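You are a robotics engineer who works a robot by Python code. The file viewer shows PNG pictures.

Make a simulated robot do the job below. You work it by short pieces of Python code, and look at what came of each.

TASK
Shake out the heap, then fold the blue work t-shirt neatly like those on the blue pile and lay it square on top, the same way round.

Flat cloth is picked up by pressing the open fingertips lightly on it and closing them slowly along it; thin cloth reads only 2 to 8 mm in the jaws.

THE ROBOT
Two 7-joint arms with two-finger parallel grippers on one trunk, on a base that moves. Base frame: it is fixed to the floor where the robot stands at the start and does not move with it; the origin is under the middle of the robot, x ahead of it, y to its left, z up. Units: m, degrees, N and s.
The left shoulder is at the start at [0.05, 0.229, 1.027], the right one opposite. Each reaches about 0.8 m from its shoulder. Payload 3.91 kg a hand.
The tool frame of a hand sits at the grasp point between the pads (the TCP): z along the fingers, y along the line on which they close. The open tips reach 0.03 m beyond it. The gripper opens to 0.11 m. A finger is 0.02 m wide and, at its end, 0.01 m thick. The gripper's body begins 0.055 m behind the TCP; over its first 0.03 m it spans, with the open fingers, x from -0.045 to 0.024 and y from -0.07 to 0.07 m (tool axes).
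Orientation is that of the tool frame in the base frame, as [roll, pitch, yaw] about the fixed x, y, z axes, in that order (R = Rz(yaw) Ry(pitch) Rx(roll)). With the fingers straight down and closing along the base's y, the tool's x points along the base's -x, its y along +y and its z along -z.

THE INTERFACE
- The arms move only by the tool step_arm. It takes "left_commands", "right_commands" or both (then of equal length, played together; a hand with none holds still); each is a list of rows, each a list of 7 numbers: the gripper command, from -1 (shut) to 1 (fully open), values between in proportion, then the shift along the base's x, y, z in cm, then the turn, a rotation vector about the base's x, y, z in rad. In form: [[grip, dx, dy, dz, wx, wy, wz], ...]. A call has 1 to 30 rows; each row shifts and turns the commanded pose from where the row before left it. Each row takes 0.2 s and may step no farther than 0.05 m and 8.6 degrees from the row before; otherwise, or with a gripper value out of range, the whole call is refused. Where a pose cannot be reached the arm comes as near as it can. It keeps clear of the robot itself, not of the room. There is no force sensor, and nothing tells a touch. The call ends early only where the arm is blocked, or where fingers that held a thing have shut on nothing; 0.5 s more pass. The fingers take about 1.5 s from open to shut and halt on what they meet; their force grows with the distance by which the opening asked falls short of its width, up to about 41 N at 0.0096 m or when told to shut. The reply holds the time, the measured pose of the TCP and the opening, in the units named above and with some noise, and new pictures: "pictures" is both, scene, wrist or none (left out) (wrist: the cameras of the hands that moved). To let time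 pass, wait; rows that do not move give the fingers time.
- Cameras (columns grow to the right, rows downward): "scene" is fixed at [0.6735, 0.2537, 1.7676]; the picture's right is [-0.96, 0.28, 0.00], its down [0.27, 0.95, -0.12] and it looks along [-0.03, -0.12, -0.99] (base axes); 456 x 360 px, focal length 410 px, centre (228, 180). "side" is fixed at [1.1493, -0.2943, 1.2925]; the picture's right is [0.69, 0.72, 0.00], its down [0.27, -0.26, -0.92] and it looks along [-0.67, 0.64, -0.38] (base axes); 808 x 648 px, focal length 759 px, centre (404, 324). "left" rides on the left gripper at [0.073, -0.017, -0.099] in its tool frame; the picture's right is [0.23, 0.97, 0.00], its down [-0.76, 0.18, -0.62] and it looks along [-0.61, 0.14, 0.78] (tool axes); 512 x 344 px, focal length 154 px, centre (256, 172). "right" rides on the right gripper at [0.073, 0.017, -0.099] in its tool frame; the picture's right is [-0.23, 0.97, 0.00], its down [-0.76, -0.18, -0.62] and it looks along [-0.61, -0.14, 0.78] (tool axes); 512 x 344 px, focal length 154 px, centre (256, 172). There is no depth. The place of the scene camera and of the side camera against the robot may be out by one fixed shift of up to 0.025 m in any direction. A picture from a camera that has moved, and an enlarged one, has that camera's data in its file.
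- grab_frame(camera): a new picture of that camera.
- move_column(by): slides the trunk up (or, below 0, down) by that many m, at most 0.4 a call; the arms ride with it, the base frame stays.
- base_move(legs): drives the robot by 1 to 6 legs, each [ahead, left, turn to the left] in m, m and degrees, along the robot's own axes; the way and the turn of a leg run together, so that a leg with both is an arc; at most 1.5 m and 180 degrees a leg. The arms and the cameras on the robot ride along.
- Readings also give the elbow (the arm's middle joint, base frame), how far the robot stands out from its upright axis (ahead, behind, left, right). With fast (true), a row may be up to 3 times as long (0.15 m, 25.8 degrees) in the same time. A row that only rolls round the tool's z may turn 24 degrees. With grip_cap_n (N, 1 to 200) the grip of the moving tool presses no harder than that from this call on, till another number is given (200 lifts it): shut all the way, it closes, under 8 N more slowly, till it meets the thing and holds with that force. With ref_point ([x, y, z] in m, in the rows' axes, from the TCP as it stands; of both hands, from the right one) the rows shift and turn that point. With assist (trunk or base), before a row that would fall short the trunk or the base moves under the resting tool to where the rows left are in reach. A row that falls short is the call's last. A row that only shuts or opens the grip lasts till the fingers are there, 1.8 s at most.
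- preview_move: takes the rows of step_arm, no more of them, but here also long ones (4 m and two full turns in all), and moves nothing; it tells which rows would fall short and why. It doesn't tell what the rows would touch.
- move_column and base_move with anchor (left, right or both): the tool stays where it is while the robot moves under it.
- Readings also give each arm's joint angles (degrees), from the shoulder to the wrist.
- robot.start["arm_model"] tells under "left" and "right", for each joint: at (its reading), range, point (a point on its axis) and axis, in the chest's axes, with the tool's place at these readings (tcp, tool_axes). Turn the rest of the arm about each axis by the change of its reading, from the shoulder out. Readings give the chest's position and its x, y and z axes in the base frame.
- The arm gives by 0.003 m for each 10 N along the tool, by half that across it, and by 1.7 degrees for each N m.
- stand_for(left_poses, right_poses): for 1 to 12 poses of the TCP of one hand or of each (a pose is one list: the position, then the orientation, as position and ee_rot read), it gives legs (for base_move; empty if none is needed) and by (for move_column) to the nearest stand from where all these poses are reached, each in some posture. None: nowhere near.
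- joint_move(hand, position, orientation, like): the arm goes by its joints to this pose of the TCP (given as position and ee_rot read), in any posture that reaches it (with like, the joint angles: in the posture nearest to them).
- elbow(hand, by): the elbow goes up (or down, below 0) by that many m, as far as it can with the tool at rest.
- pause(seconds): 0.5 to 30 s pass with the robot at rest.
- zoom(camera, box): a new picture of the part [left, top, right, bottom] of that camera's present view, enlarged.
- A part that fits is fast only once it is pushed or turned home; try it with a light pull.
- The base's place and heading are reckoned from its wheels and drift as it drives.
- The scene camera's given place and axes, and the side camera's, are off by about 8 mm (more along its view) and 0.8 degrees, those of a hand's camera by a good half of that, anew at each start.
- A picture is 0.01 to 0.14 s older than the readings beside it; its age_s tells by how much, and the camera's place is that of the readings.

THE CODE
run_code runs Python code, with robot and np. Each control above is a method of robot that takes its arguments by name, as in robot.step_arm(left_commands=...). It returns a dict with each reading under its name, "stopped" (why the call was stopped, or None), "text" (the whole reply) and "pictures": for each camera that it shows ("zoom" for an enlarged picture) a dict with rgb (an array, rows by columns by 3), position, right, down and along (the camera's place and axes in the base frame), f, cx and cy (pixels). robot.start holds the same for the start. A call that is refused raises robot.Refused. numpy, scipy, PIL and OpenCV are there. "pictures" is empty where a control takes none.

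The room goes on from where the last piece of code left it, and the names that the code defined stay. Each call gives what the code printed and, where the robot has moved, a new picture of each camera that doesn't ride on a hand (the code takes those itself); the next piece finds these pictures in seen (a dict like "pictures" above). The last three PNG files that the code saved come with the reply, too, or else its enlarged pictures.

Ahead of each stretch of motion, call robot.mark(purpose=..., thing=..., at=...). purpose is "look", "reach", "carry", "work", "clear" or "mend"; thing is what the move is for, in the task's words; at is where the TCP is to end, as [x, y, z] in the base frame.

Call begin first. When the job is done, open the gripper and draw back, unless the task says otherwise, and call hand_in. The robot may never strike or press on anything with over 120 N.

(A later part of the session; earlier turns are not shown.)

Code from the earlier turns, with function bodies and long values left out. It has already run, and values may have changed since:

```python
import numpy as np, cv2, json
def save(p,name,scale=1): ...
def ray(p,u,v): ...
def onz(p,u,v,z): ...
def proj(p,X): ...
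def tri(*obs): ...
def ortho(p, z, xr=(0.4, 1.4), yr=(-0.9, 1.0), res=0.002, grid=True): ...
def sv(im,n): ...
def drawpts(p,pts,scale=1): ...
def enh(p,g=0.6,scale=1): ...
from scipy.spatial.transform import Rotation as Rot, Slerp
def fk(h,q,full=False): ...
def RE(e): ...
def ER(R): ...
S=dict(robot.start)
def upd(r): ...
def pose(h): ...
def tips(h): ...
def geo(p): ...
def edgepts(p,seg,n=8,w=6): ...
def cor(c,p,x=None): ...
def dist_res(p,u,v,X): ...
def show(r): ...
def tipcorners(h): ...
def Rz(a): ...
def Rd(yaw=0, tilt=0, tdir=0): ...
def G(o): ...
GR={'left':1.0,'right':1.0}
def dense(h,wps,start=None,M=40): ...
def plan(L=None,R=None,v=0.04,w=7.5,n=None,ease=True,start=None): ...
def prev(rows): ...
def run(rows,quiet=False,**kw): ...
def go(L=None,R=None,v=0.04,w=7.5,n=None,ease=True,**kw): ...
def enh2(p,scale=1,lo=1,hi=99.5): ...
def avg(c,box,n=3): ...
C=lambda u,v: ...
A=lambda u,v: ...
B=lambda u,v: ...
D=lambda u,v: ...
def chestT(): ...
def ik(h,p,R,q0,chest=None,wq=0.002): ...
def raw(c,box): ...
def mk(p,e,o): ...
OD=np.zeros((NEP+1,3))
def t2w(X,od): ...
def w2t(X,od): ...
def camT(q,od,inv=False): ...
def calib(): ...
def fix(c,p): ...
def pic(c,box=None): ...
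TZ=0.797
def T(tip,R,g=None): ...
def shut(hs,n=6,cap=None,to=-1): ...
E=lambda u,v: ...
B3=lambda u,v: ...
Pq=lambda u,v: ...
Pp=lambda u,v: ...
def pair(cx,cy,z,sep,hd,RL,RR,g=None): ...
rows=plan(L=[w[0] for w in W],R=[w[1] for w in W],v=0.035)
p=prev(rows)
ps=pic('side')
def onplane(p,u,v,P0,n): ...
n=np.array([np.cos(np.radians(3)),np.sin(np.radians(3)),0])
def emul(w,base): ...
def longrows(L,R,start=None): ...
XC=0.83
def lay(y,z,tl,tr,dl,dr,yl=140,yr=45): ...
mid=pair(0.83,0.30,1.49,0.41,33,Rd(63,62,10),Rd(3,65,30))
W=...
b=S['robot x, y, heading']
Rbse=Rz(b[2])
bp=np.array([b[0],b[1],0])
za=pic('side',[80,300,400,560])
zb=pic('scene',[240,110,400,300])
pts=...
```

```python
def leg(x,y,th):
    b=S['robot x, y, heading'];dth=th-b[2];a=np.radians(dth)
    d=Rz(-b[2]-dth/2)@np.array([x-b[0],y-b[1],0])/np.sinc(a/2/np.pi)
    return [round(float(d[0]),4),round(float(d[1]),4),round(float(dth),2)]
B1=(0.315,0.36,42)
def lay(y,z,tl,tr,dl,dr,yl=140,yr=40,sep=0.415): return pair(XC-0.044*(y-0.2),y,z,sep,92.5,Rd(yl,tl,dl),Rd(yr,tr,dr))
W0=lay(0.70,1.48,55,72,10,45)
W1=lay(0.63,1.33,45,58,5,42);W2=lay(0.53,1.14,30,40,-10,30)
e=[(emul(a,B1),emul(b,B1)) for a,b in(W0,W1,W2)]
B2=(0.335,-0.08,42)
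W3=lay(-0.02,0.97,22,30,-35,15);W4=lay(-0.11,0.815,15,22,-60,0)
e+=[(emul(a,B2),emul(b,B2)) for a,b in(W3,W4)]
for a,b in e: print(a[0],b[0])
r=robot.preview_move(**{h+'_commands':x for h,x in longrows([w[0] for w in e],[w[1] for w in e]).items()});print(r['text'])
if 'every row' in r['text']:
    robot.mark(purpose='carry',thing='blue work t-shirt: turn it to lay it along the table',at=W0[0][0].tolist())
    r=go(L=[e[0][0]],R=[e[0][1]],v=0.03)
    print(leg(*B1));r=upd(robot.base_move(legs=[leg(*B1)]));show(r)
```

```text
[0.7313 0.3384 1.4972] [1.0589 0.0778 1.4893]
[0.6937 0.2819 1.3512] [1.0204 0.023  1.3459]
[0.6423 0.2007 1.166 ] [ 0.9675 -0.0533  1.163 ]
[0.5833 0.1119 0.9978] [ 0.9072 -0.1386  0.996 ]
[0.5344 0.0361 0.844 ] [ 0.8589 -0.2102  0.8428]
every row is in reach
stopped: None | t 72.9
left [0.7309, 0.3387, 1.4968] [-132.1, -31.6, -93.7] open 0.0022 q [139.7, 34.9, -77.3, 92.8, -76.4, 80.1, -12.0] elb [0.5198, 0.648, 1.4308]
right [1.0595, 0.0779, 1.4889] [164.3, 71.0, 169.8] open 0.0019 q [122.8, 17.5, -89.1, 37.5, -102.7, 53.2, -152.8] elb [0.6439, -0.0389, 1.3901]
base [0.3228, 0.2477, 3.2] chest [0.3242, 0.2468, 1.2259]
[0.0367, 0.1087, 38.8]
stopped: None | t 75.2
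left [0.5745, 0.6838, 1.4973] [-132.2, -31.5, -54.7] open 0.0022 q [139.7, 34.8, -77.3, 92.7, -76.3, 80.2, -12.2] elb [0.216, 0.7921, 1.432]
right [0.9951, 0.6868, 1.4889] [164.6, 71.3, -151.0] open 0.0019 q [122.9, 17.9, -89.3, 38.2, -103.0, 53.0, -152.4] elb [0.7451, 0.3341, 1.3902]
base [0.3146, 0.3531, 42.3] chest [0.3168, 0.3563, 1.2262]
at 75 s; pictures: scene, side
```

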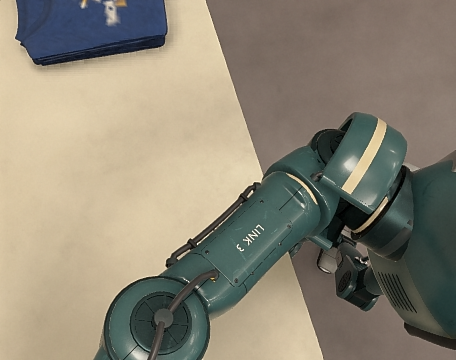

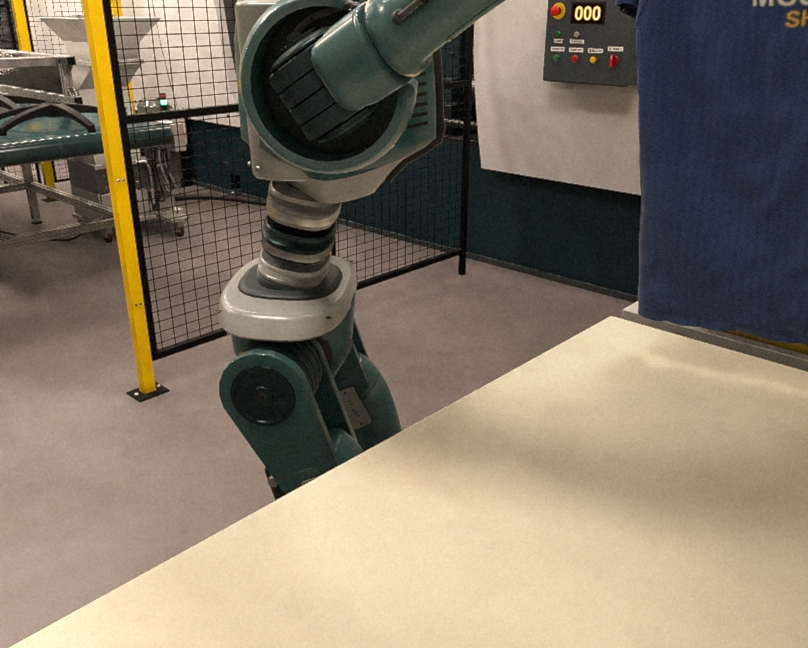

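```python
r=upd(robot.pause(seconds=2.0))
ps=pic('side');print(onplane(ps,640,318,[0.8,0.70,0],np.array([0,1.,0])))
robot.mark(purpose='work',thing='blue work t-shirt: lay it flat, print down',at=W2[0][0].tolist())
Wa=lay(0.67,1.42,52,68,8,44);Wb=lay(0.595,1.31,43,55,3,40)
rows=plan(L=[Wa[0],Wb[0],W2[0]],R=[Wa[1],Wb[1],W2[1]],v=0.04)
p=prev(rows)
if 'every row' in p['text']: r=run(rows)
```

```text
[0.6326 0.7    0.8704]
every row is in reach
stopped: None | t 83.7
left [0.5934, 0.5241, 1.1666] [-163.6, -25.7, -44.0] open 0.0022 q [120.9, 17.8, -93.7, 124.8, -88.5, 61.5, 30.0] elb [0.3401, 0.79, 1.3799]
right [1.006, 0.5294, 1.163] [-172.0, 39.5, -137.1] open 0.0019 q [109.0, 51.9, -102.8, 86.7, -109.0, 65.7, -138.0] elb [0.8089, 0.182, 1.2891]
base [0.3145, 0.3533, 42.3] chest [0.3162, 0.357, 1.2264]
at 84 s; pictures: scene, side
```

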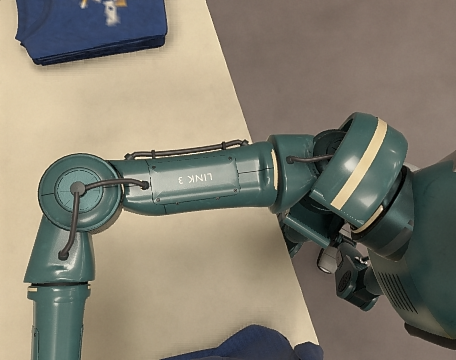

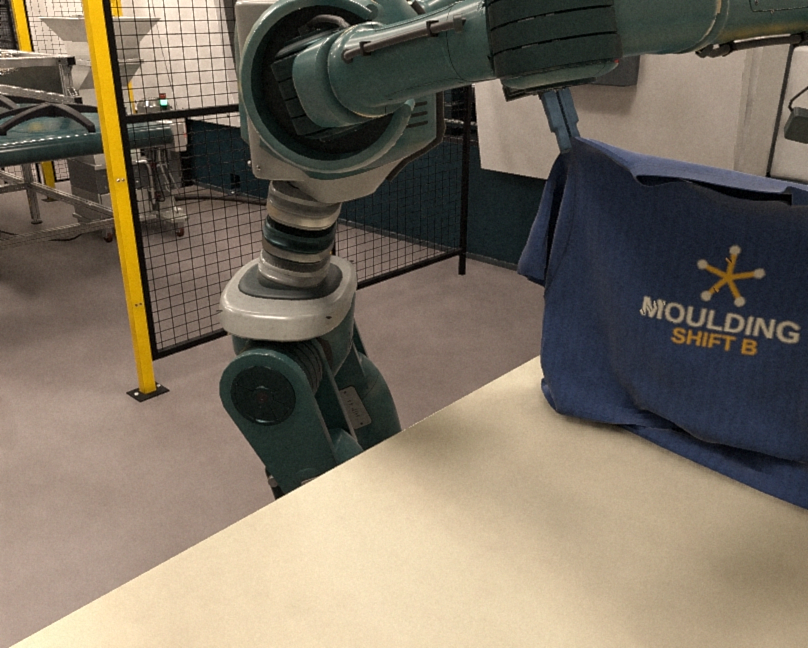

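```python
robot.mark(purpose='work',thing='blue work t-shirt: draw it out flat along the table',at=[0.615,0.09,1.167])
print(leg(0.335,-0.08,42.3));r=upd(robot.base_move(legs=[leg(0.335,-0.08,42.3)]));show(r)
save(pic('left'),'a.png',2);save(pic('right'),'b.png',2)
```

```text
[-0.2765, -0.3343, 0.0]
stopped: None | t 87.4
left [0.6095, 0.0873, 1.1662] [-163.9, -25.9, -43.9] open 0.0022 q [120.8, 18.0, -93.6, 124.7, -88.4, 61.4, 30.0] elb [0.357, 0.3539, 1.379]
right [1.0221, 0.0914, 1.1631] [-171.9, 39.4, -137.2] open 0.0019 q [108.9, 51.9, -102.8, 86.7, -109.0, 65.7, -138.1] elb [0.8238, -0.2559, 1.2889]
base [0.3335, -0.081, 42.0] chest [0.3319, -0.0793, 1.2267]
at 88 s; pictures: scene, side, a.png, b.png
```

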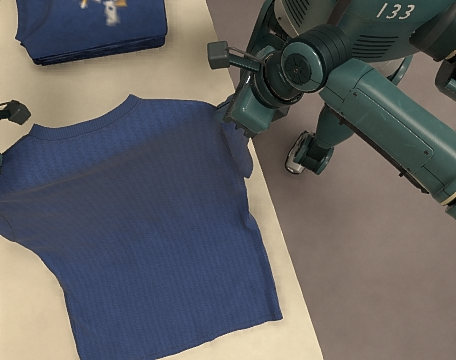

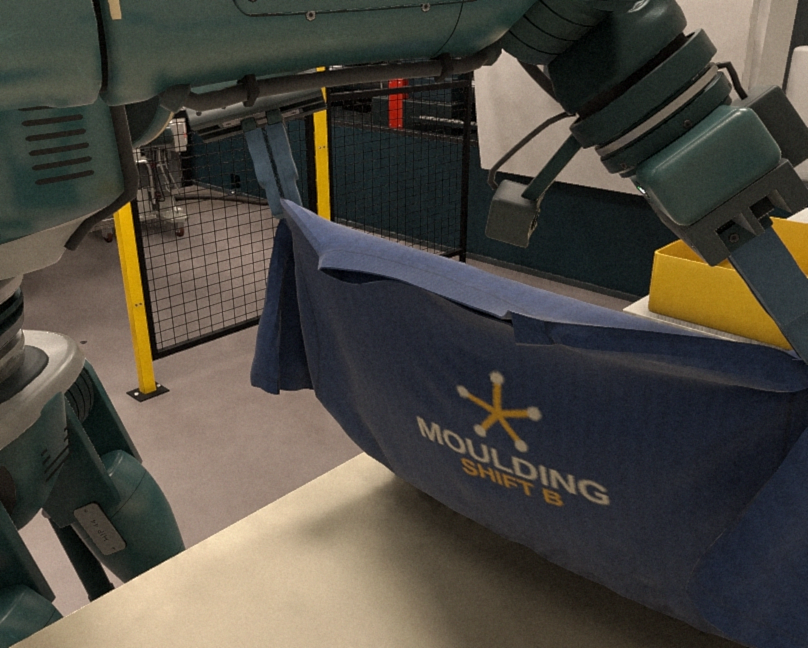

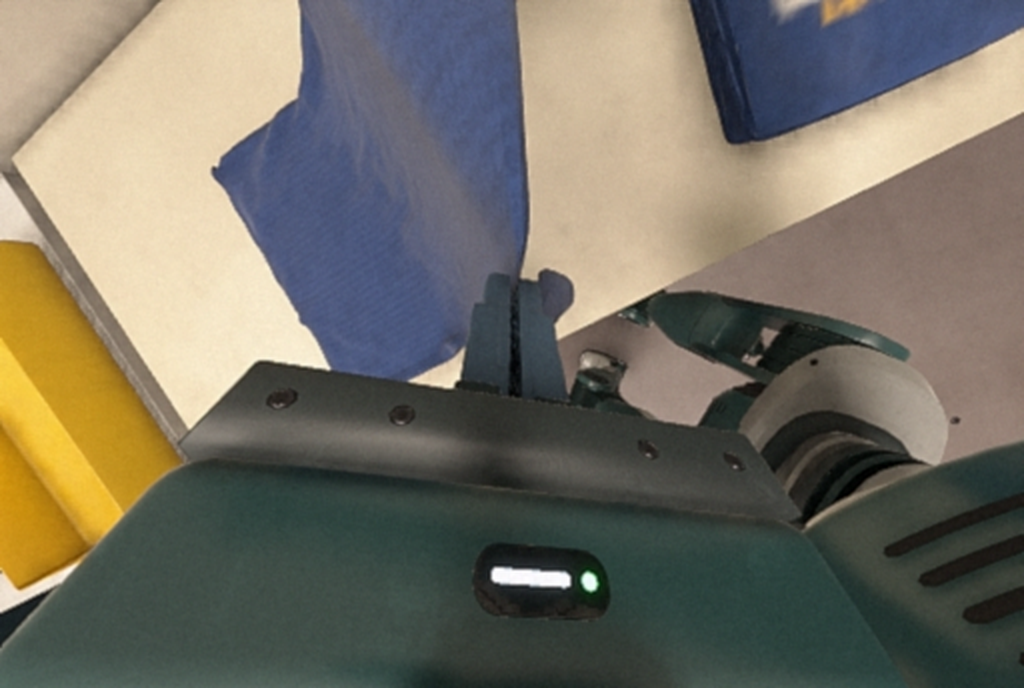

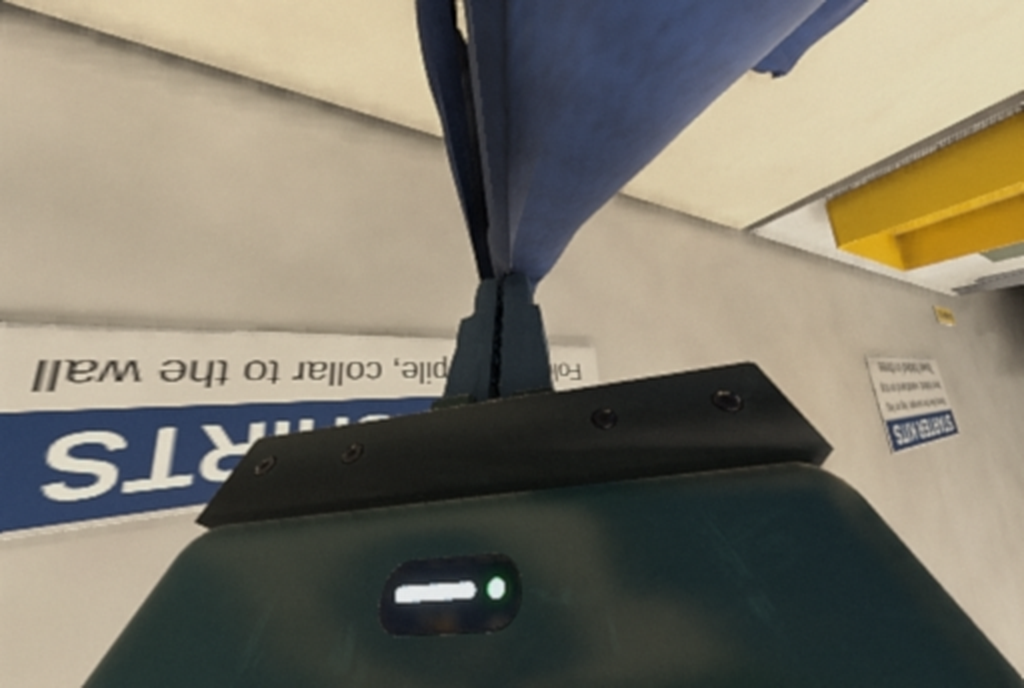

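```python
ps=pic('side');pc=pic('scene');pl=pic('left')
print('hem near',onz(pc,283,318,TZ+0.003),'hem far',onz(pl,107,86,TZ+0.003),'hem mid',onz(pc,165,356,TZ))
for y in (0.06,0.1,0.14): print(y,onplane(ps,690,580,[0,y,0],np.array([0,1.,0])),onplane(ps,730,640,[0,y,0],np.array([0,1.,0])))
print(tri((ps,320,268),(pc,132,95)),tri((ps,520,342),(pc,33,124)),np.mean(tips('left'),0),np.mean(tips('right'),0))
za=pic('side',[600,330,808,648]);sv(enh2(za,1.4),'a.png')
sv(ortho(pc,TZ,xr=(0.4,1.3),yr=(-0.4,0.7),res=0.001),'b.png')
```

```text
hem near [0.5821 0.4799 0.8   ] hem far [1.0479 0.5059 0.8   ] hem mid [0.8609 0.4914 0.797 ]
0.06 [1.009  0.06   1.0001] [1.0356 0.06   0.9755]
0.1 [0.9941 0.1    0.9667] [1.0238 0.1    0.9393]
0.14 [0.9793 0.14   0.9333] [1.012  0.14   0.9031]
(array([0.7476, 0.0128, 1.1324]), [0.001, 0.001]) (array([0.9117, 0.0177, 1.127 ]), [0.0023, 0.0023]) [0.6243 0.0846 1.1403] [1.0388 0.1011 1.1401]
at 91 s; pictures: a.png, b.png
```

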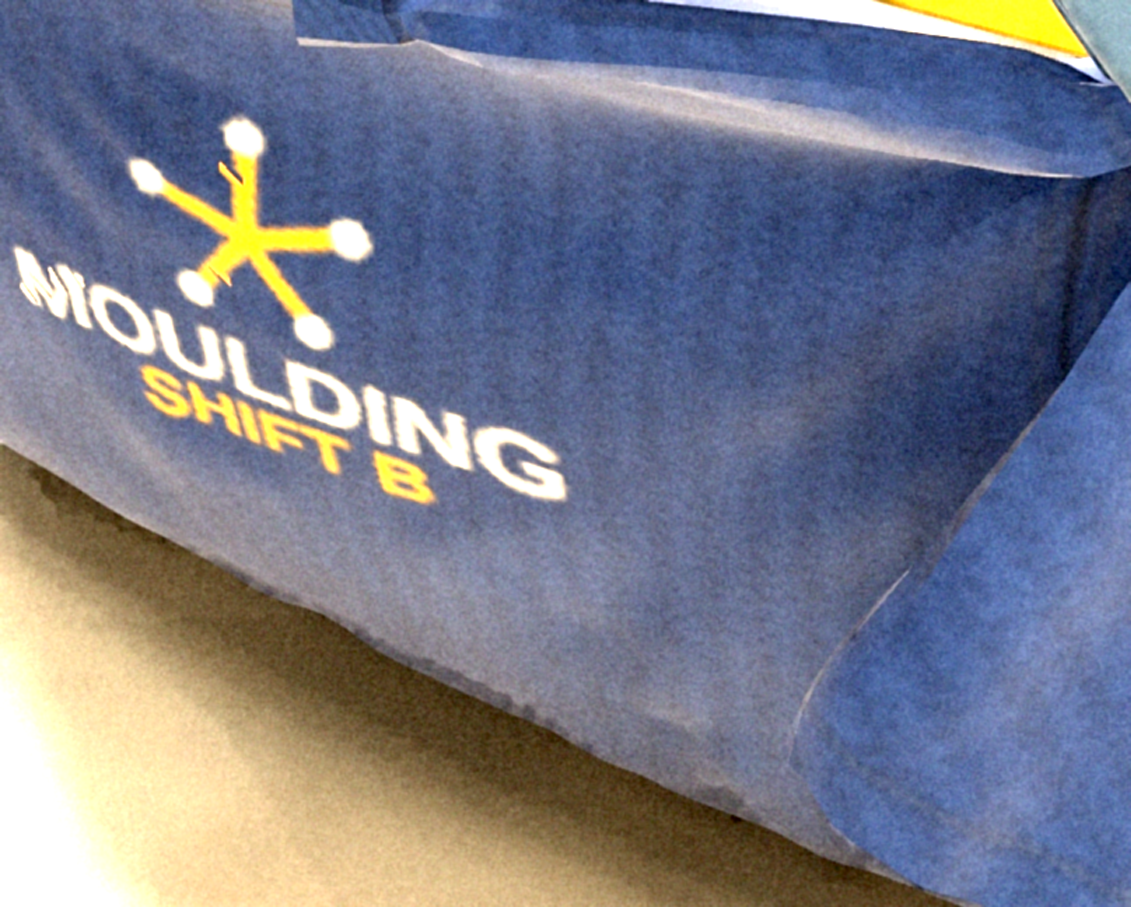

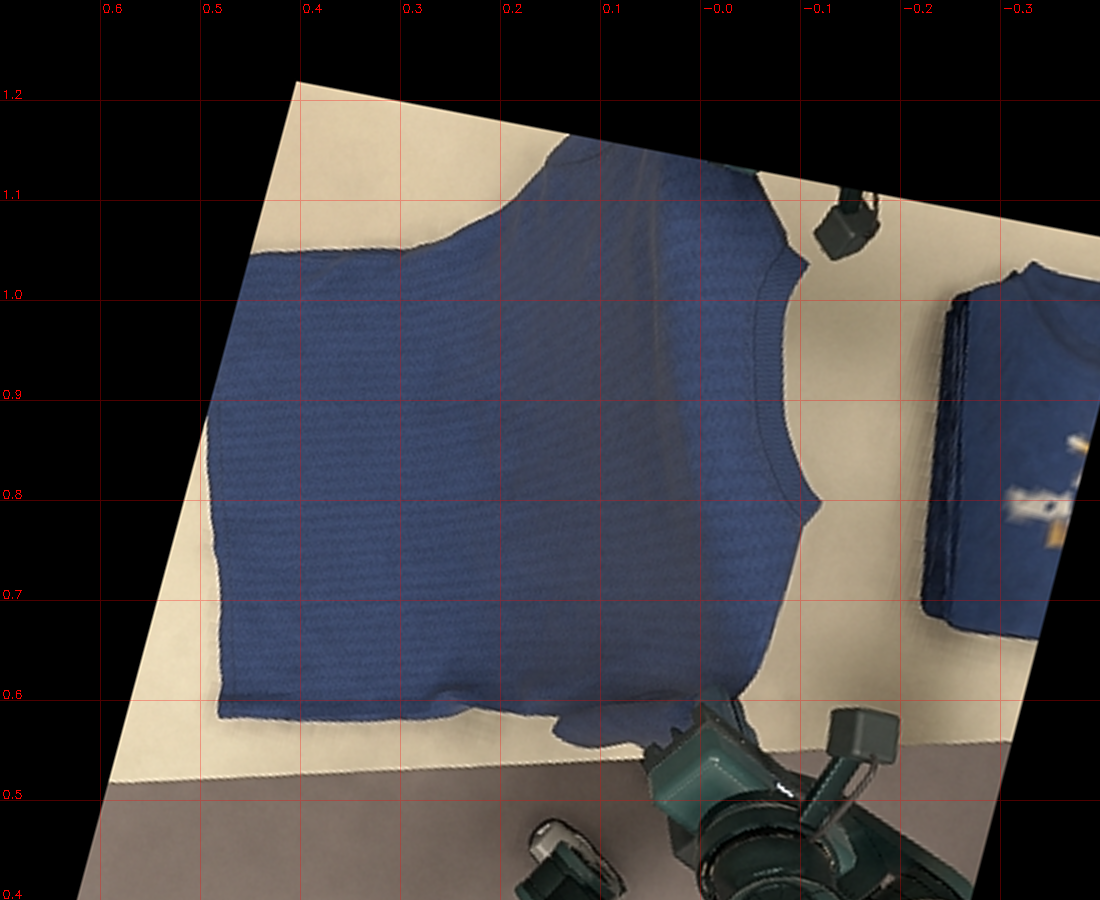

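```python
def lay2(y,z,tl,tr,dl,dr,yl=140,yr=40,sep=0.42): return pair(0.831,y,z,sep,92.3,Rd(yl,tl,dl),Rd(yr,tr,dr))
W=[lay2(-0.02,1.0,23,32,-30,18),lay2(-0.085,0.885,18,25,-50,5),lay2(-0.108,0.812,15,22,-60,0)]
robot.mark(purpose='work',thing='blue work t-shirt: lay it flat, print down',at=W[-1][0][0].tolist())
rows=plan(L=[w[0] for w in W],R=[w[1] for w in W],v=0.03)
p=prev(rows)
if 'every row' in p['text']: r=run(rows)
save(pic('left'),'a.png',2);save(pic('right'),'b.png',2)
sv(ortho(pic('scene'),TZ,xr=(0.4,1.3),yr=(-0.4,0.7),res=0.001),'c.png')
```

```text
every row is in reach
stopped: None | t 95.4
left [0.6175, -0.1108, 0.8411] [175.0, -14.2, -39.4] open 0.0022 q [62.9, -19.2, -110.4, 87.4, -119.1, 64.4, 32.7] elb [0.4831, 0.204, 1.09]
right [1.0302, -0.0994, 0.8399] [-165.4, 17.1, -137.8] open 0.0019 q [81.4, 60.6, -118.7, 78.5, -114.2, 45.3, -141.9] elb [0.8199, -0.3, 1.1921]
base [0.3335, -0.0813, 42.0] chest [0.3319, -0.0801, 1.2269]
at 96 s; pictures: scene, side, a.png, b.png, c.png
```

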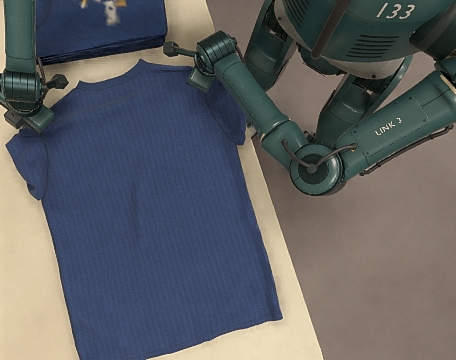

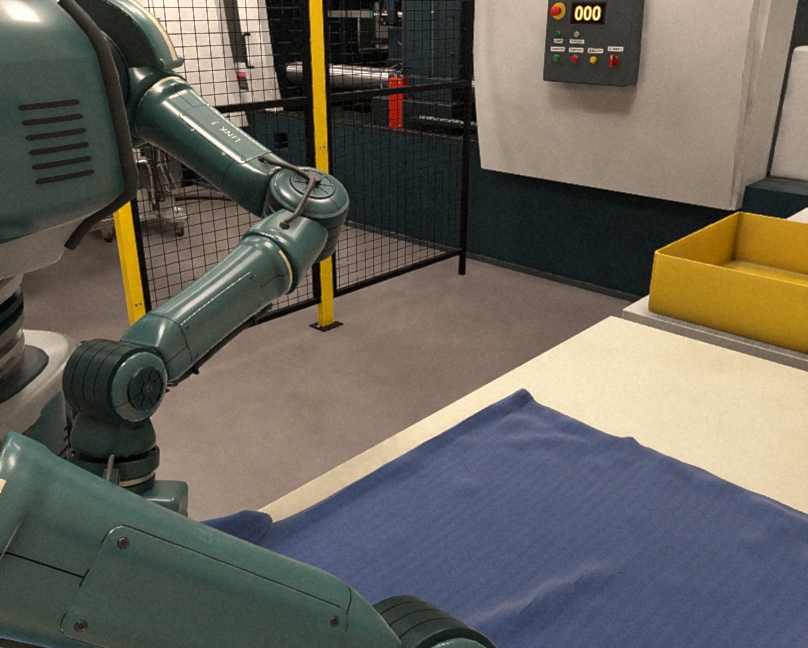

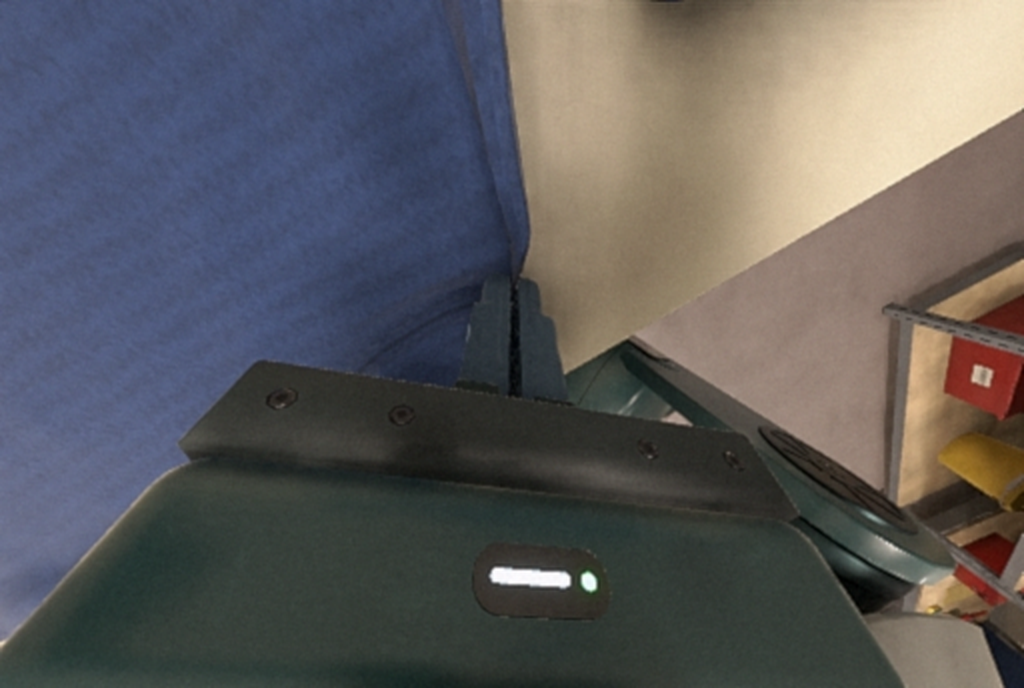

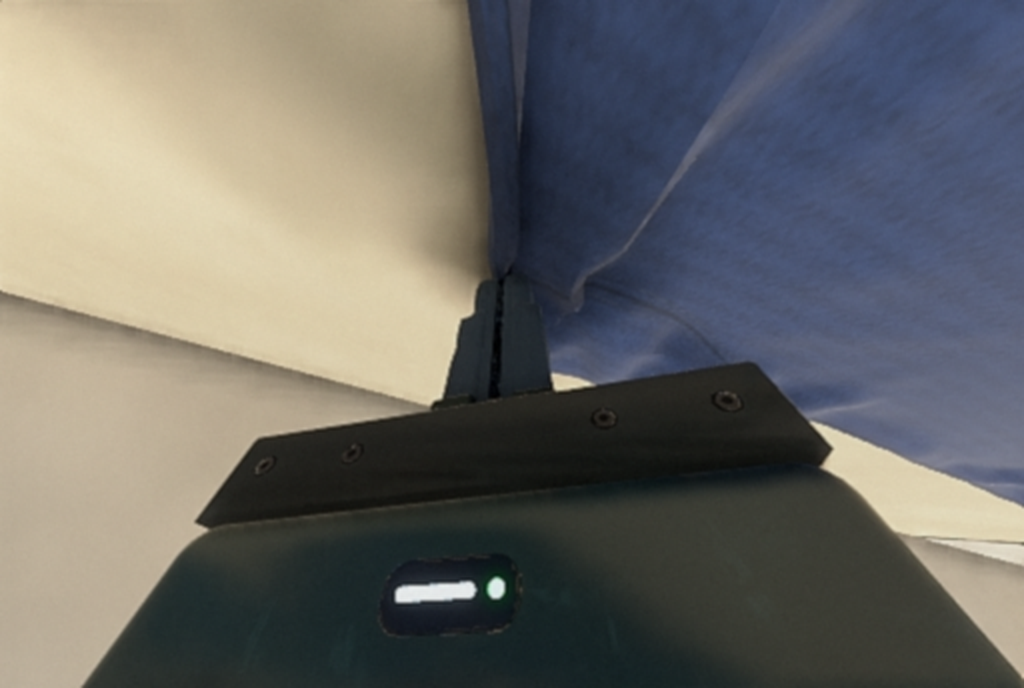

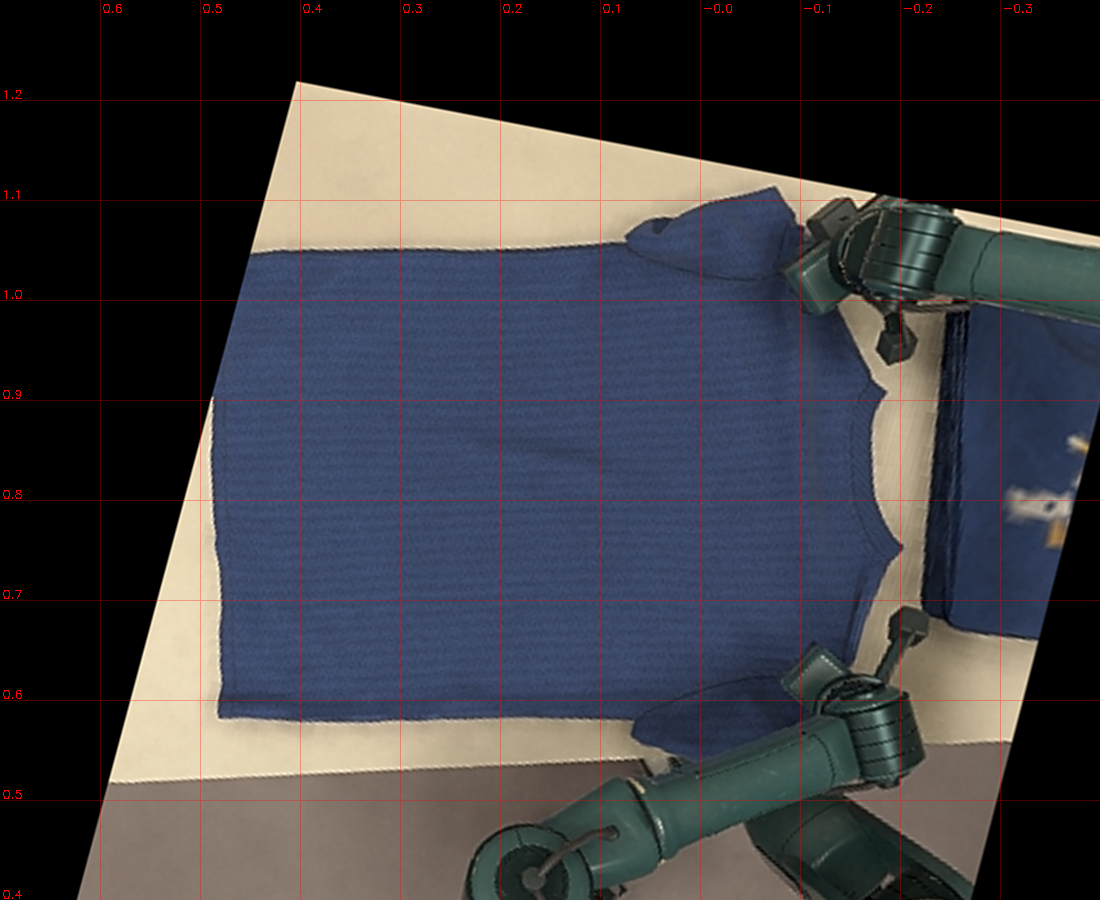

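```python
B3_=(0.405,0.19,2.6)
def pv(W,base=None):
    Ls=[w[0] for w in W];Rs=[w[1] for w in W]
    r=robot.preview_move(**{h+'_commands':x for h,x in longrows(Ls,Rs).items()});print(r['text'][:700]);return 'every row' in r['text']
def E2(a,b,base): return (emul(a,base),emul(b,base))
pL,RL=pose('left');pR,RR=pose('right')
up=((pL+[0,0.01,0.07],RL,None),(pR+[0,0,0.07],RR,None))
hv=E2(T([0.62,0.47,0.95],Rd(90,0,0)),T([0.62,-0.06,0.95],Rd(-90,0,0)),B3_)
print(hv[0][0],hv[1][0])
nr=E2(T([0.585,0.465,0.797],Rd(90,0,0)),T([0.555,-0.06,0.797],Rd(-90,0,0)),B3_)
n2=E2(T([0.68,0.465,0.89],Rd(90,5,180)),T([0.68,-0.06,0.92],Rd(-90,5,180)),B3_)
n3=E2(T([0.78,0.465,0.81],Rd(90,20,180)),T([0.81,-0.06,0.81],Rd(-90,20,180)),B3_)
pv([up,hv,nr,n2,n3])
for tl in (10,15,20,25):
    fr=E2(T([1.045,0.47,0.797],Rd(90,tl-8,0)),T([1.10,-0.06,0.797],Rd(-90,tl,0)),B3_)
    print(tl);pv([up,hv,n3,fr])
```

```text
[0.3219 0.2715 0.98  ] [ 0.6583 -0.138   0.98  ]
left hand would fall short: row 2, 3 (row 2: joint 4 at its end (1 is at the shoulder); short by 0.179 m and 7.0 degrees; another posture of the arm reaches the last pose; with assist the robot looks for a place from which the rows are in reach)
right hand would fall short: row 2, 3, 4 (row 2: joint 4 at its end (1 is at the shoulder); short by 0.071 m and 16.0 degrees; another posture of the arm reaches the last pose; with assist the robot looks for a place from which the rows are in reach)
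10
left hand would fall short: row 2, 3, 4 (row 2: joint 4 at its end (1 is at the shoulder); short by 0.179 m and 7.0 degrees; the last pose is in reach with the trunk moved by -0.1 m; with assist the robot looks for a place from which the rows are in reach)
right hand would fall short: row 2, 4 (row 2: joint 4 at its end (1 is at the shoulder); short by 0.071 m and 16.0 degrees; the last pose is in reach with the trunk moved by -0.1 m; with assist the robot looks for a place from which the rows are in reach)
15
left hand would fall short: row 2, 3, 4 (row 2: joint 4 at its end (1 is at the shoulder); short by 0.179 m and 7.0 degrees; the last pose is in reach with the trunk moved by -0.05 m; with assist the robot looks for a place from which the rows are in reach)
right hand would fall short: row 2, 4 (row 2: joint 4 at its end (1 is at the shoulder); short by 0.071 m and 16.0 degrees; the last pose is in reach with the trunk moved by -0.05 m; with assist the robot looks for a place from which the rows are in reach)
20
left hand would fall short: row 2, 3 (row 2: joint 4 at its end (1 is at the shoulder); short by 0.179 m and 7.0 degrees; another posture of the arm reaches the last pose; with assist the robot looks for a place from which the rows are in reach)
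right hand would fall short: row 2 (row 2: joint 4 at its end (1 is at the shoulder); short by 0.071 m and 16.0 degrees; another posture of the arm reaches the last pose; with assist the robot looks for a place from which the rows are in reach)
25
left hand would fall short: row 2, 3 (row 2: joint 4 at its end (1 is at the shoulder); short by 0.179 m and 7.0 degrees; another posture of the arm reaches the last pose; with assist the robot looks for a place from which the rows are in reach)
right hand would fall short: row 2 (row 2: joint 4 at its end (1 is at the shoulder); short by 0.071 m and 16.0 degrees; another posture of the arm reaches the last pose; with assist the robot looks for a place from which the rows are in reach)
at 96 s; pictures: scene, side
```

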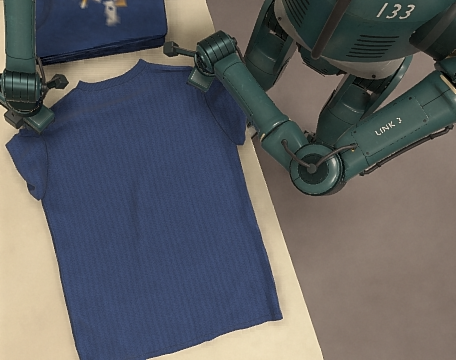

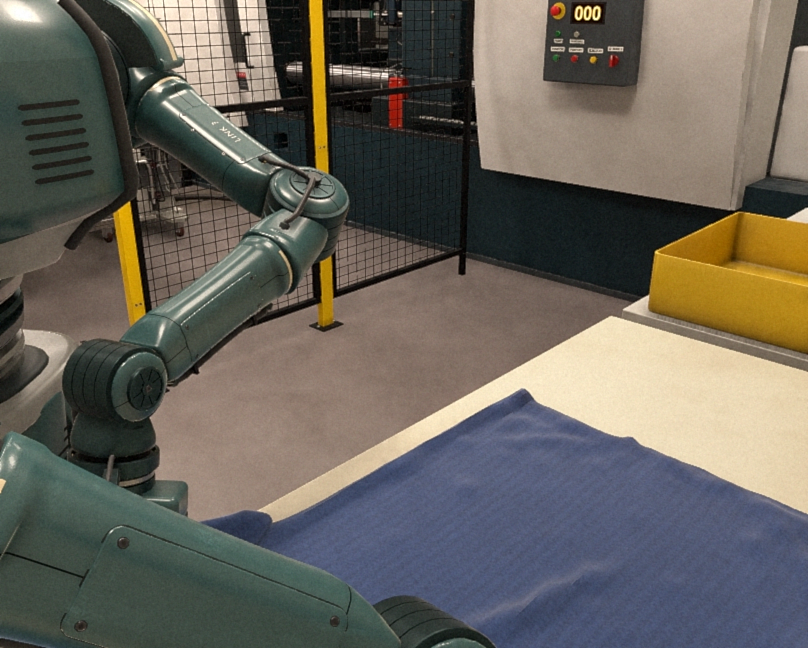

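```python
B3_=(0.285,0.19,2.6)
hv=E2(T([0.63,0.46,0.93],Rd(90,0,0),G(0.045)),T([0.63,-0.07,0.93],Rd(-90,0,0),G(0.045)),B3_)
nr=E2(T([0.585,0.465,0.797],Rd(90,0,0)),T([0.55,-0.06,0.797],Rd(-90,0,0)),B3_)
n2=E2(T([0.68,0.465,0.89],Rd(90,5,180)),T([0.68,-0.06,0.92],Rd(-90,5,180)),B3_)
n3=E2(T([0.775,0.465,0.81],Rd(90,8,180)),T([0.81,-0.06,0.81],Rd(-90,3,180)),B3_)
print(hv[0][0],hv[1][0])
up=((pL+[0,0.005,0.06],RL,G(0.025)),(pR+[0,0,0.06],RR,G(0.025)))
md=((np.array([0.56,0.13,0.97]),Rd(135,5,-60),G(0.035)),(np.array([0.90,-0.08,0.97]),Rd(0,10,0),G(0.035)))
if pv([up,md,hv,nr,n2,n3]):
    robot.mark(purpose='clear',thing='shoulders of the blue work t-shirt',at=up[0][0].tolist())
    r=run({h:[[G(0.022),0,0,0,0,0,0]] for h in('left','right')},quiet=True)
    rows=plan(L=[up[0],md[0],hv[0]],R=[up[1],md[1],hv[1]],v=0.045,w=8)
    robot.mark(purpose='reach',thing='near side of the blue work t-shirt',at=[0.63,0.46,0.96])
    p=prev(rows)
    if 'every row' in p['text']:
        r=run(rows)
        S0=pic('scene');sv(ortho(S0,TZ,xr=(0.4,1.3),yr=(-0.4,0.7),res=0.001),'c.png')
```

```text
[0.4287 0.3463 0.96  ] [ 0.7651 -0.0632  0.96  ]
every row is in reach
every row is in reach
stopped: None | t 100.1
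left [0.4284, 0.3472, 0.9602] [179.8, 0.2, -50.6] open 0.0453 q [85.8, 64.4, -101.3, 124.6, -100.1, 79.0, -31.3] elb [0.1461, 0.4259, 1.212]
right [0.7645, -0.0632, 0.9603] [-179.8, 0.1, 129.6] open 0.045 q [92.6, 71.2, -109.8, 129.3, -100.4, 76.4, -28.3] elb [0.8018, -0.351, 1.226]
base [0.3335, -0.0813, 42.0] chest [0.3319, -0.08, 1.2271]
at 100 s; pictures: scene, side, c.png
```

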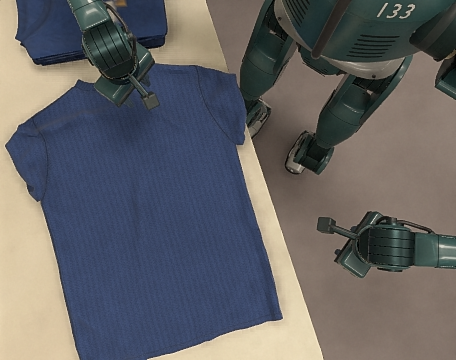

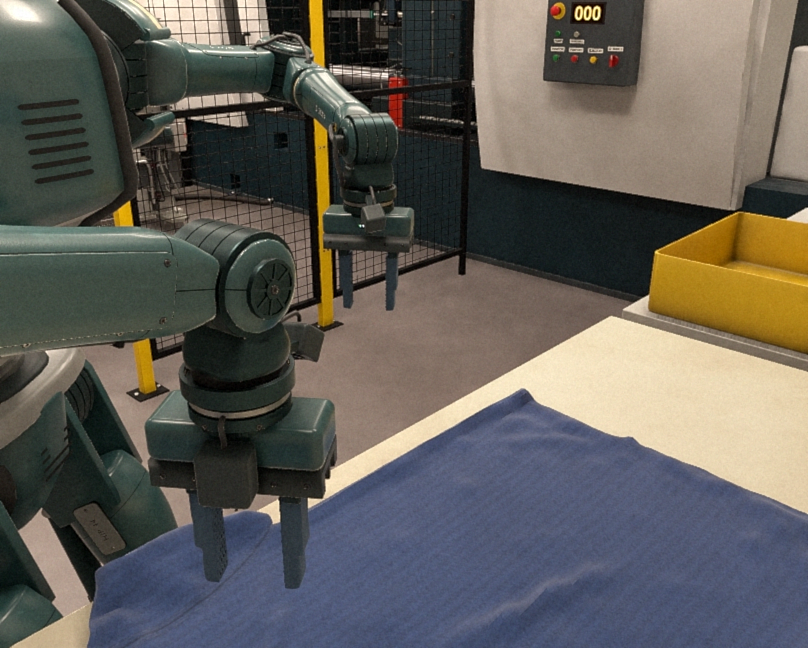

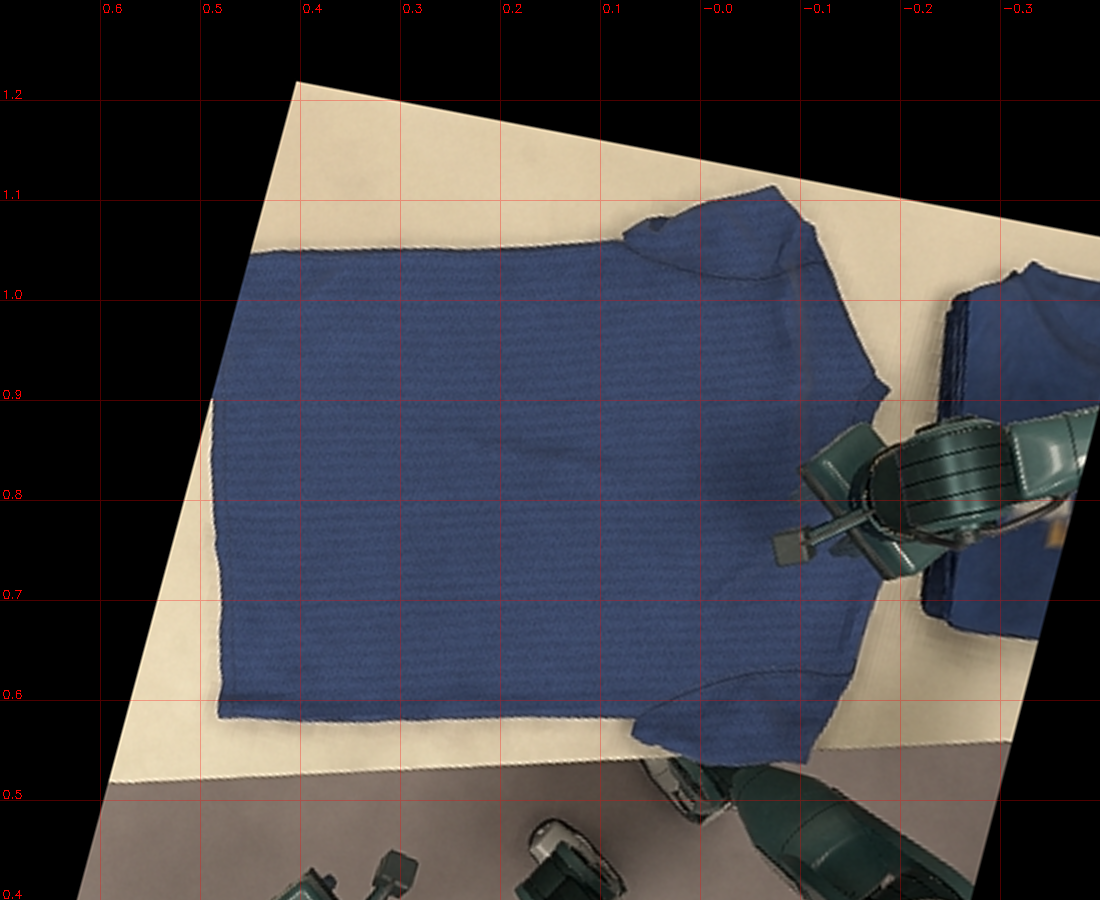

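```python
za=pic('side',[60,490,300,648]);sv(enh2(za,1.4),'a.png')
zb=pic('scene',[180,50,290,160]);zc=pic('scene',[0,105,110,215])
sv(np.hstack([enh2(zb,1.6),enh2(zc,1.6)]),'b.png')
sv(enh2(pic('right'),2.2),'c.png')
```

```text
at 100 s; pictures: a.png, b.png, c.png
```

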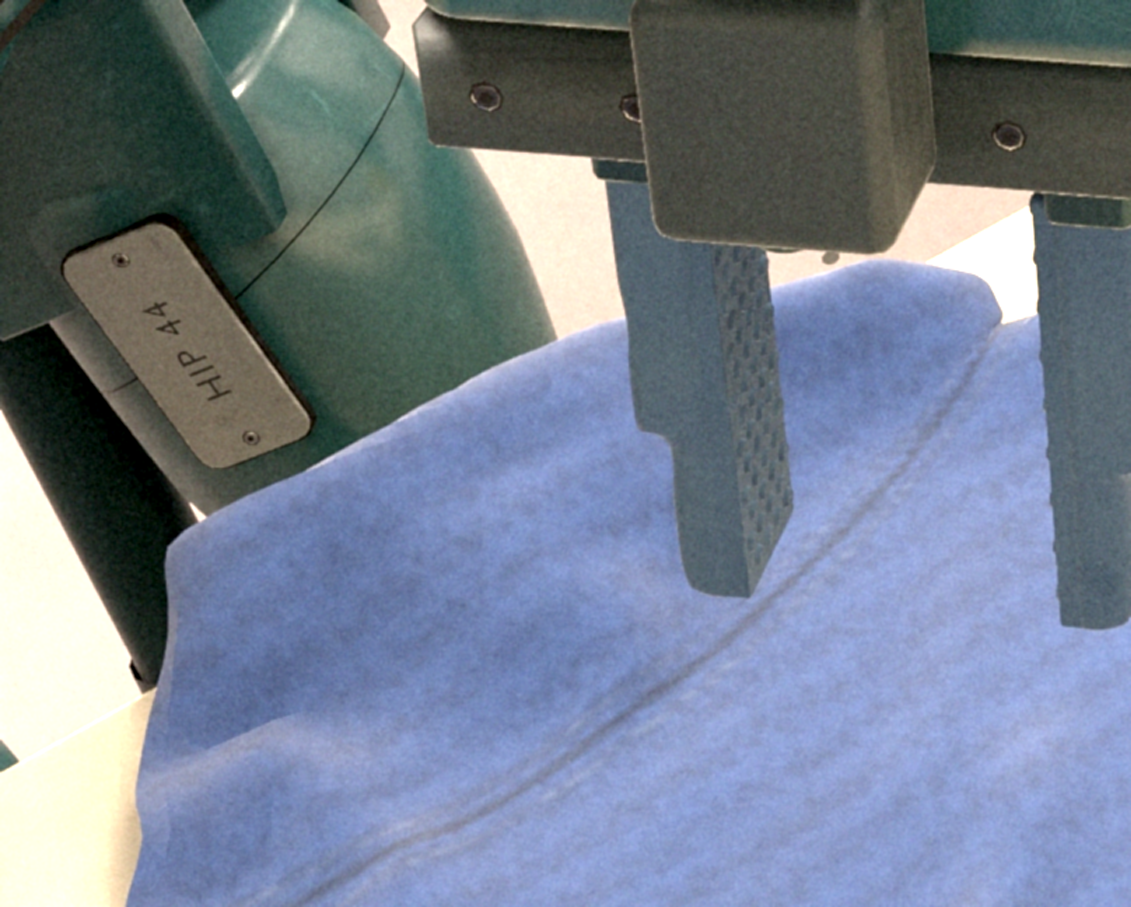

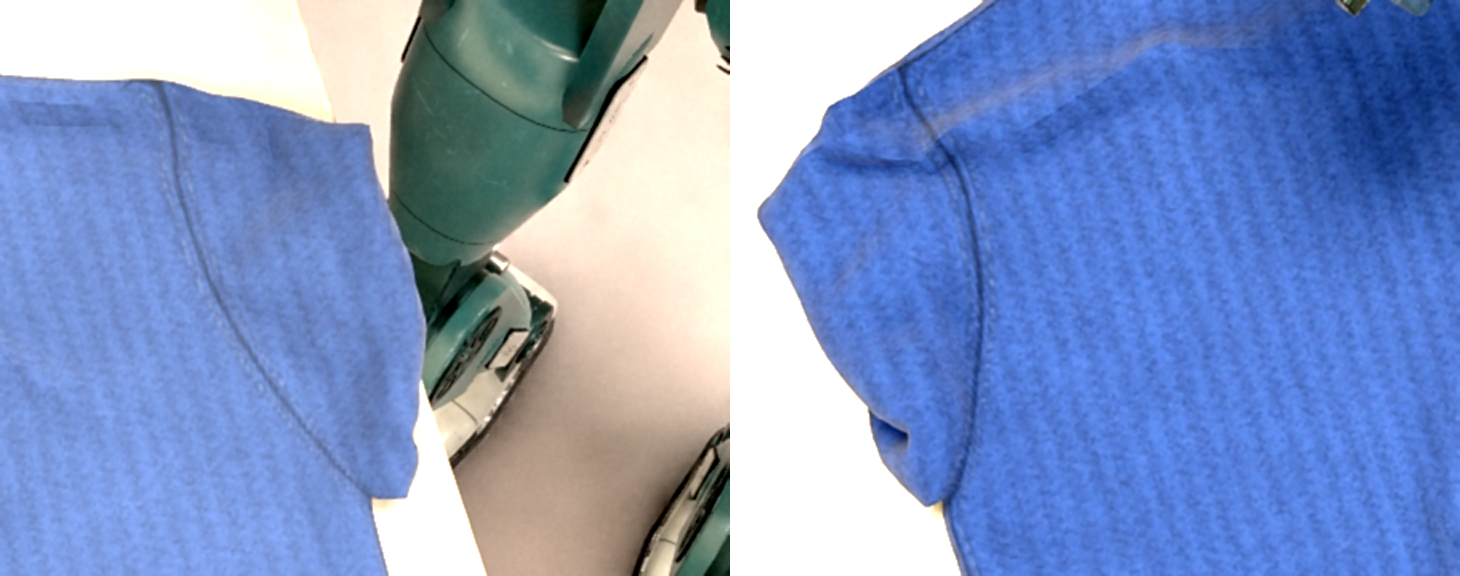

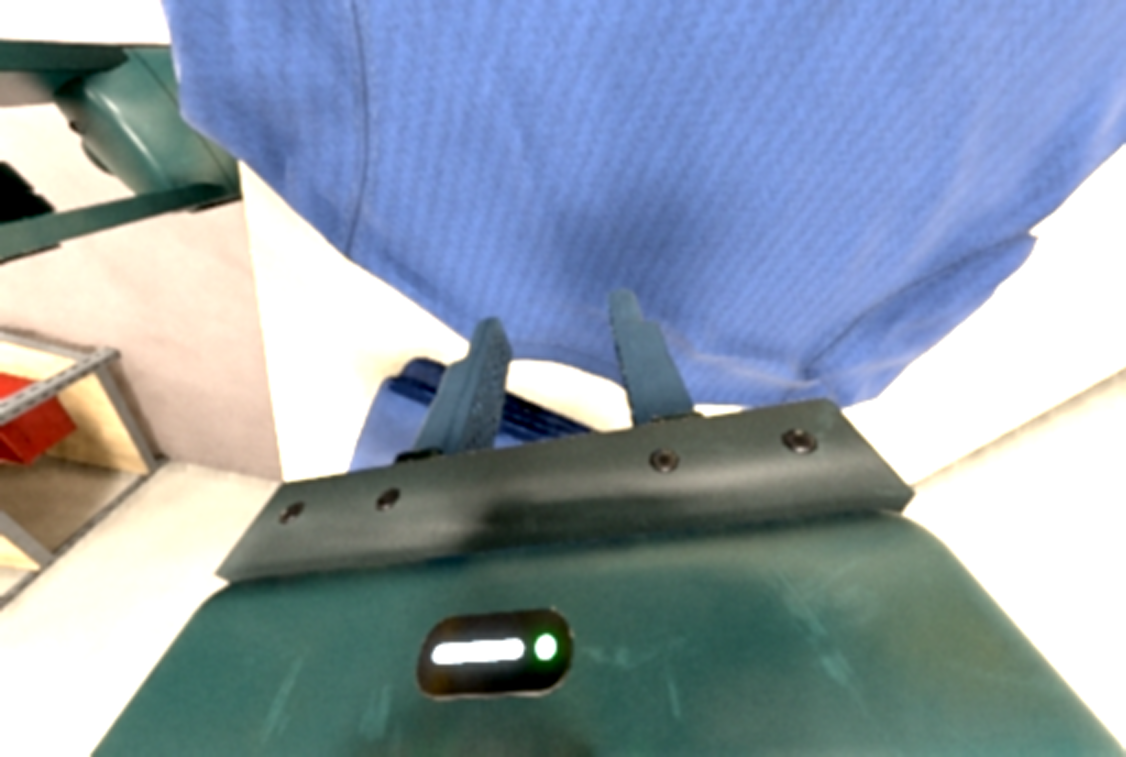

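```python
print(leg(*B3_));r=upd(robot.base_move(legs=[leg(*B3_)]));show(r)
EP=2;NEP=2;OD=np.vstack([OD,OD[-1]])
k1=pic('side',[60,430,260,590]);k2=pic('side',[480,270,640,398])
tp=[(t,'') for h in('left','right') for t in tips(h)]
sv(np.hstack([drawpts(k1,tp),drawpts(k2,tp)]),'a.png')
zl=pic('left');zr=pic('right');sv(enh2(zl,2.2),'b.png');sv(enh2(zr,2.2),'c.png')
```

```text
[0.0592, 0.2748, -39.4]
stopped: None | t 103.1
left [0.6301, 0.4506, 0.9607] [179.8, 0.3, -89.9] open 0.0453 q [85.8, 64.2, -101.3, 124.6, -100.1, 79.1, -31.1] elb [0.4621, 0.691, 1.212]
right [0.6299, -0.0795, 0.9604] [-179.8, 0.1, 90.4] open 0.045 q [92.6, 71.3, -109.8, 129.3, -100.4, 76.3, -28.5] elb [0.4769, -0.325, 1.2258]
base [0.2848, 0.1839, 2.9] chest [0.2841, 0.182, 1.2272]
at 103 s; pictures: scene, side, a.png, b.png, c.png
```

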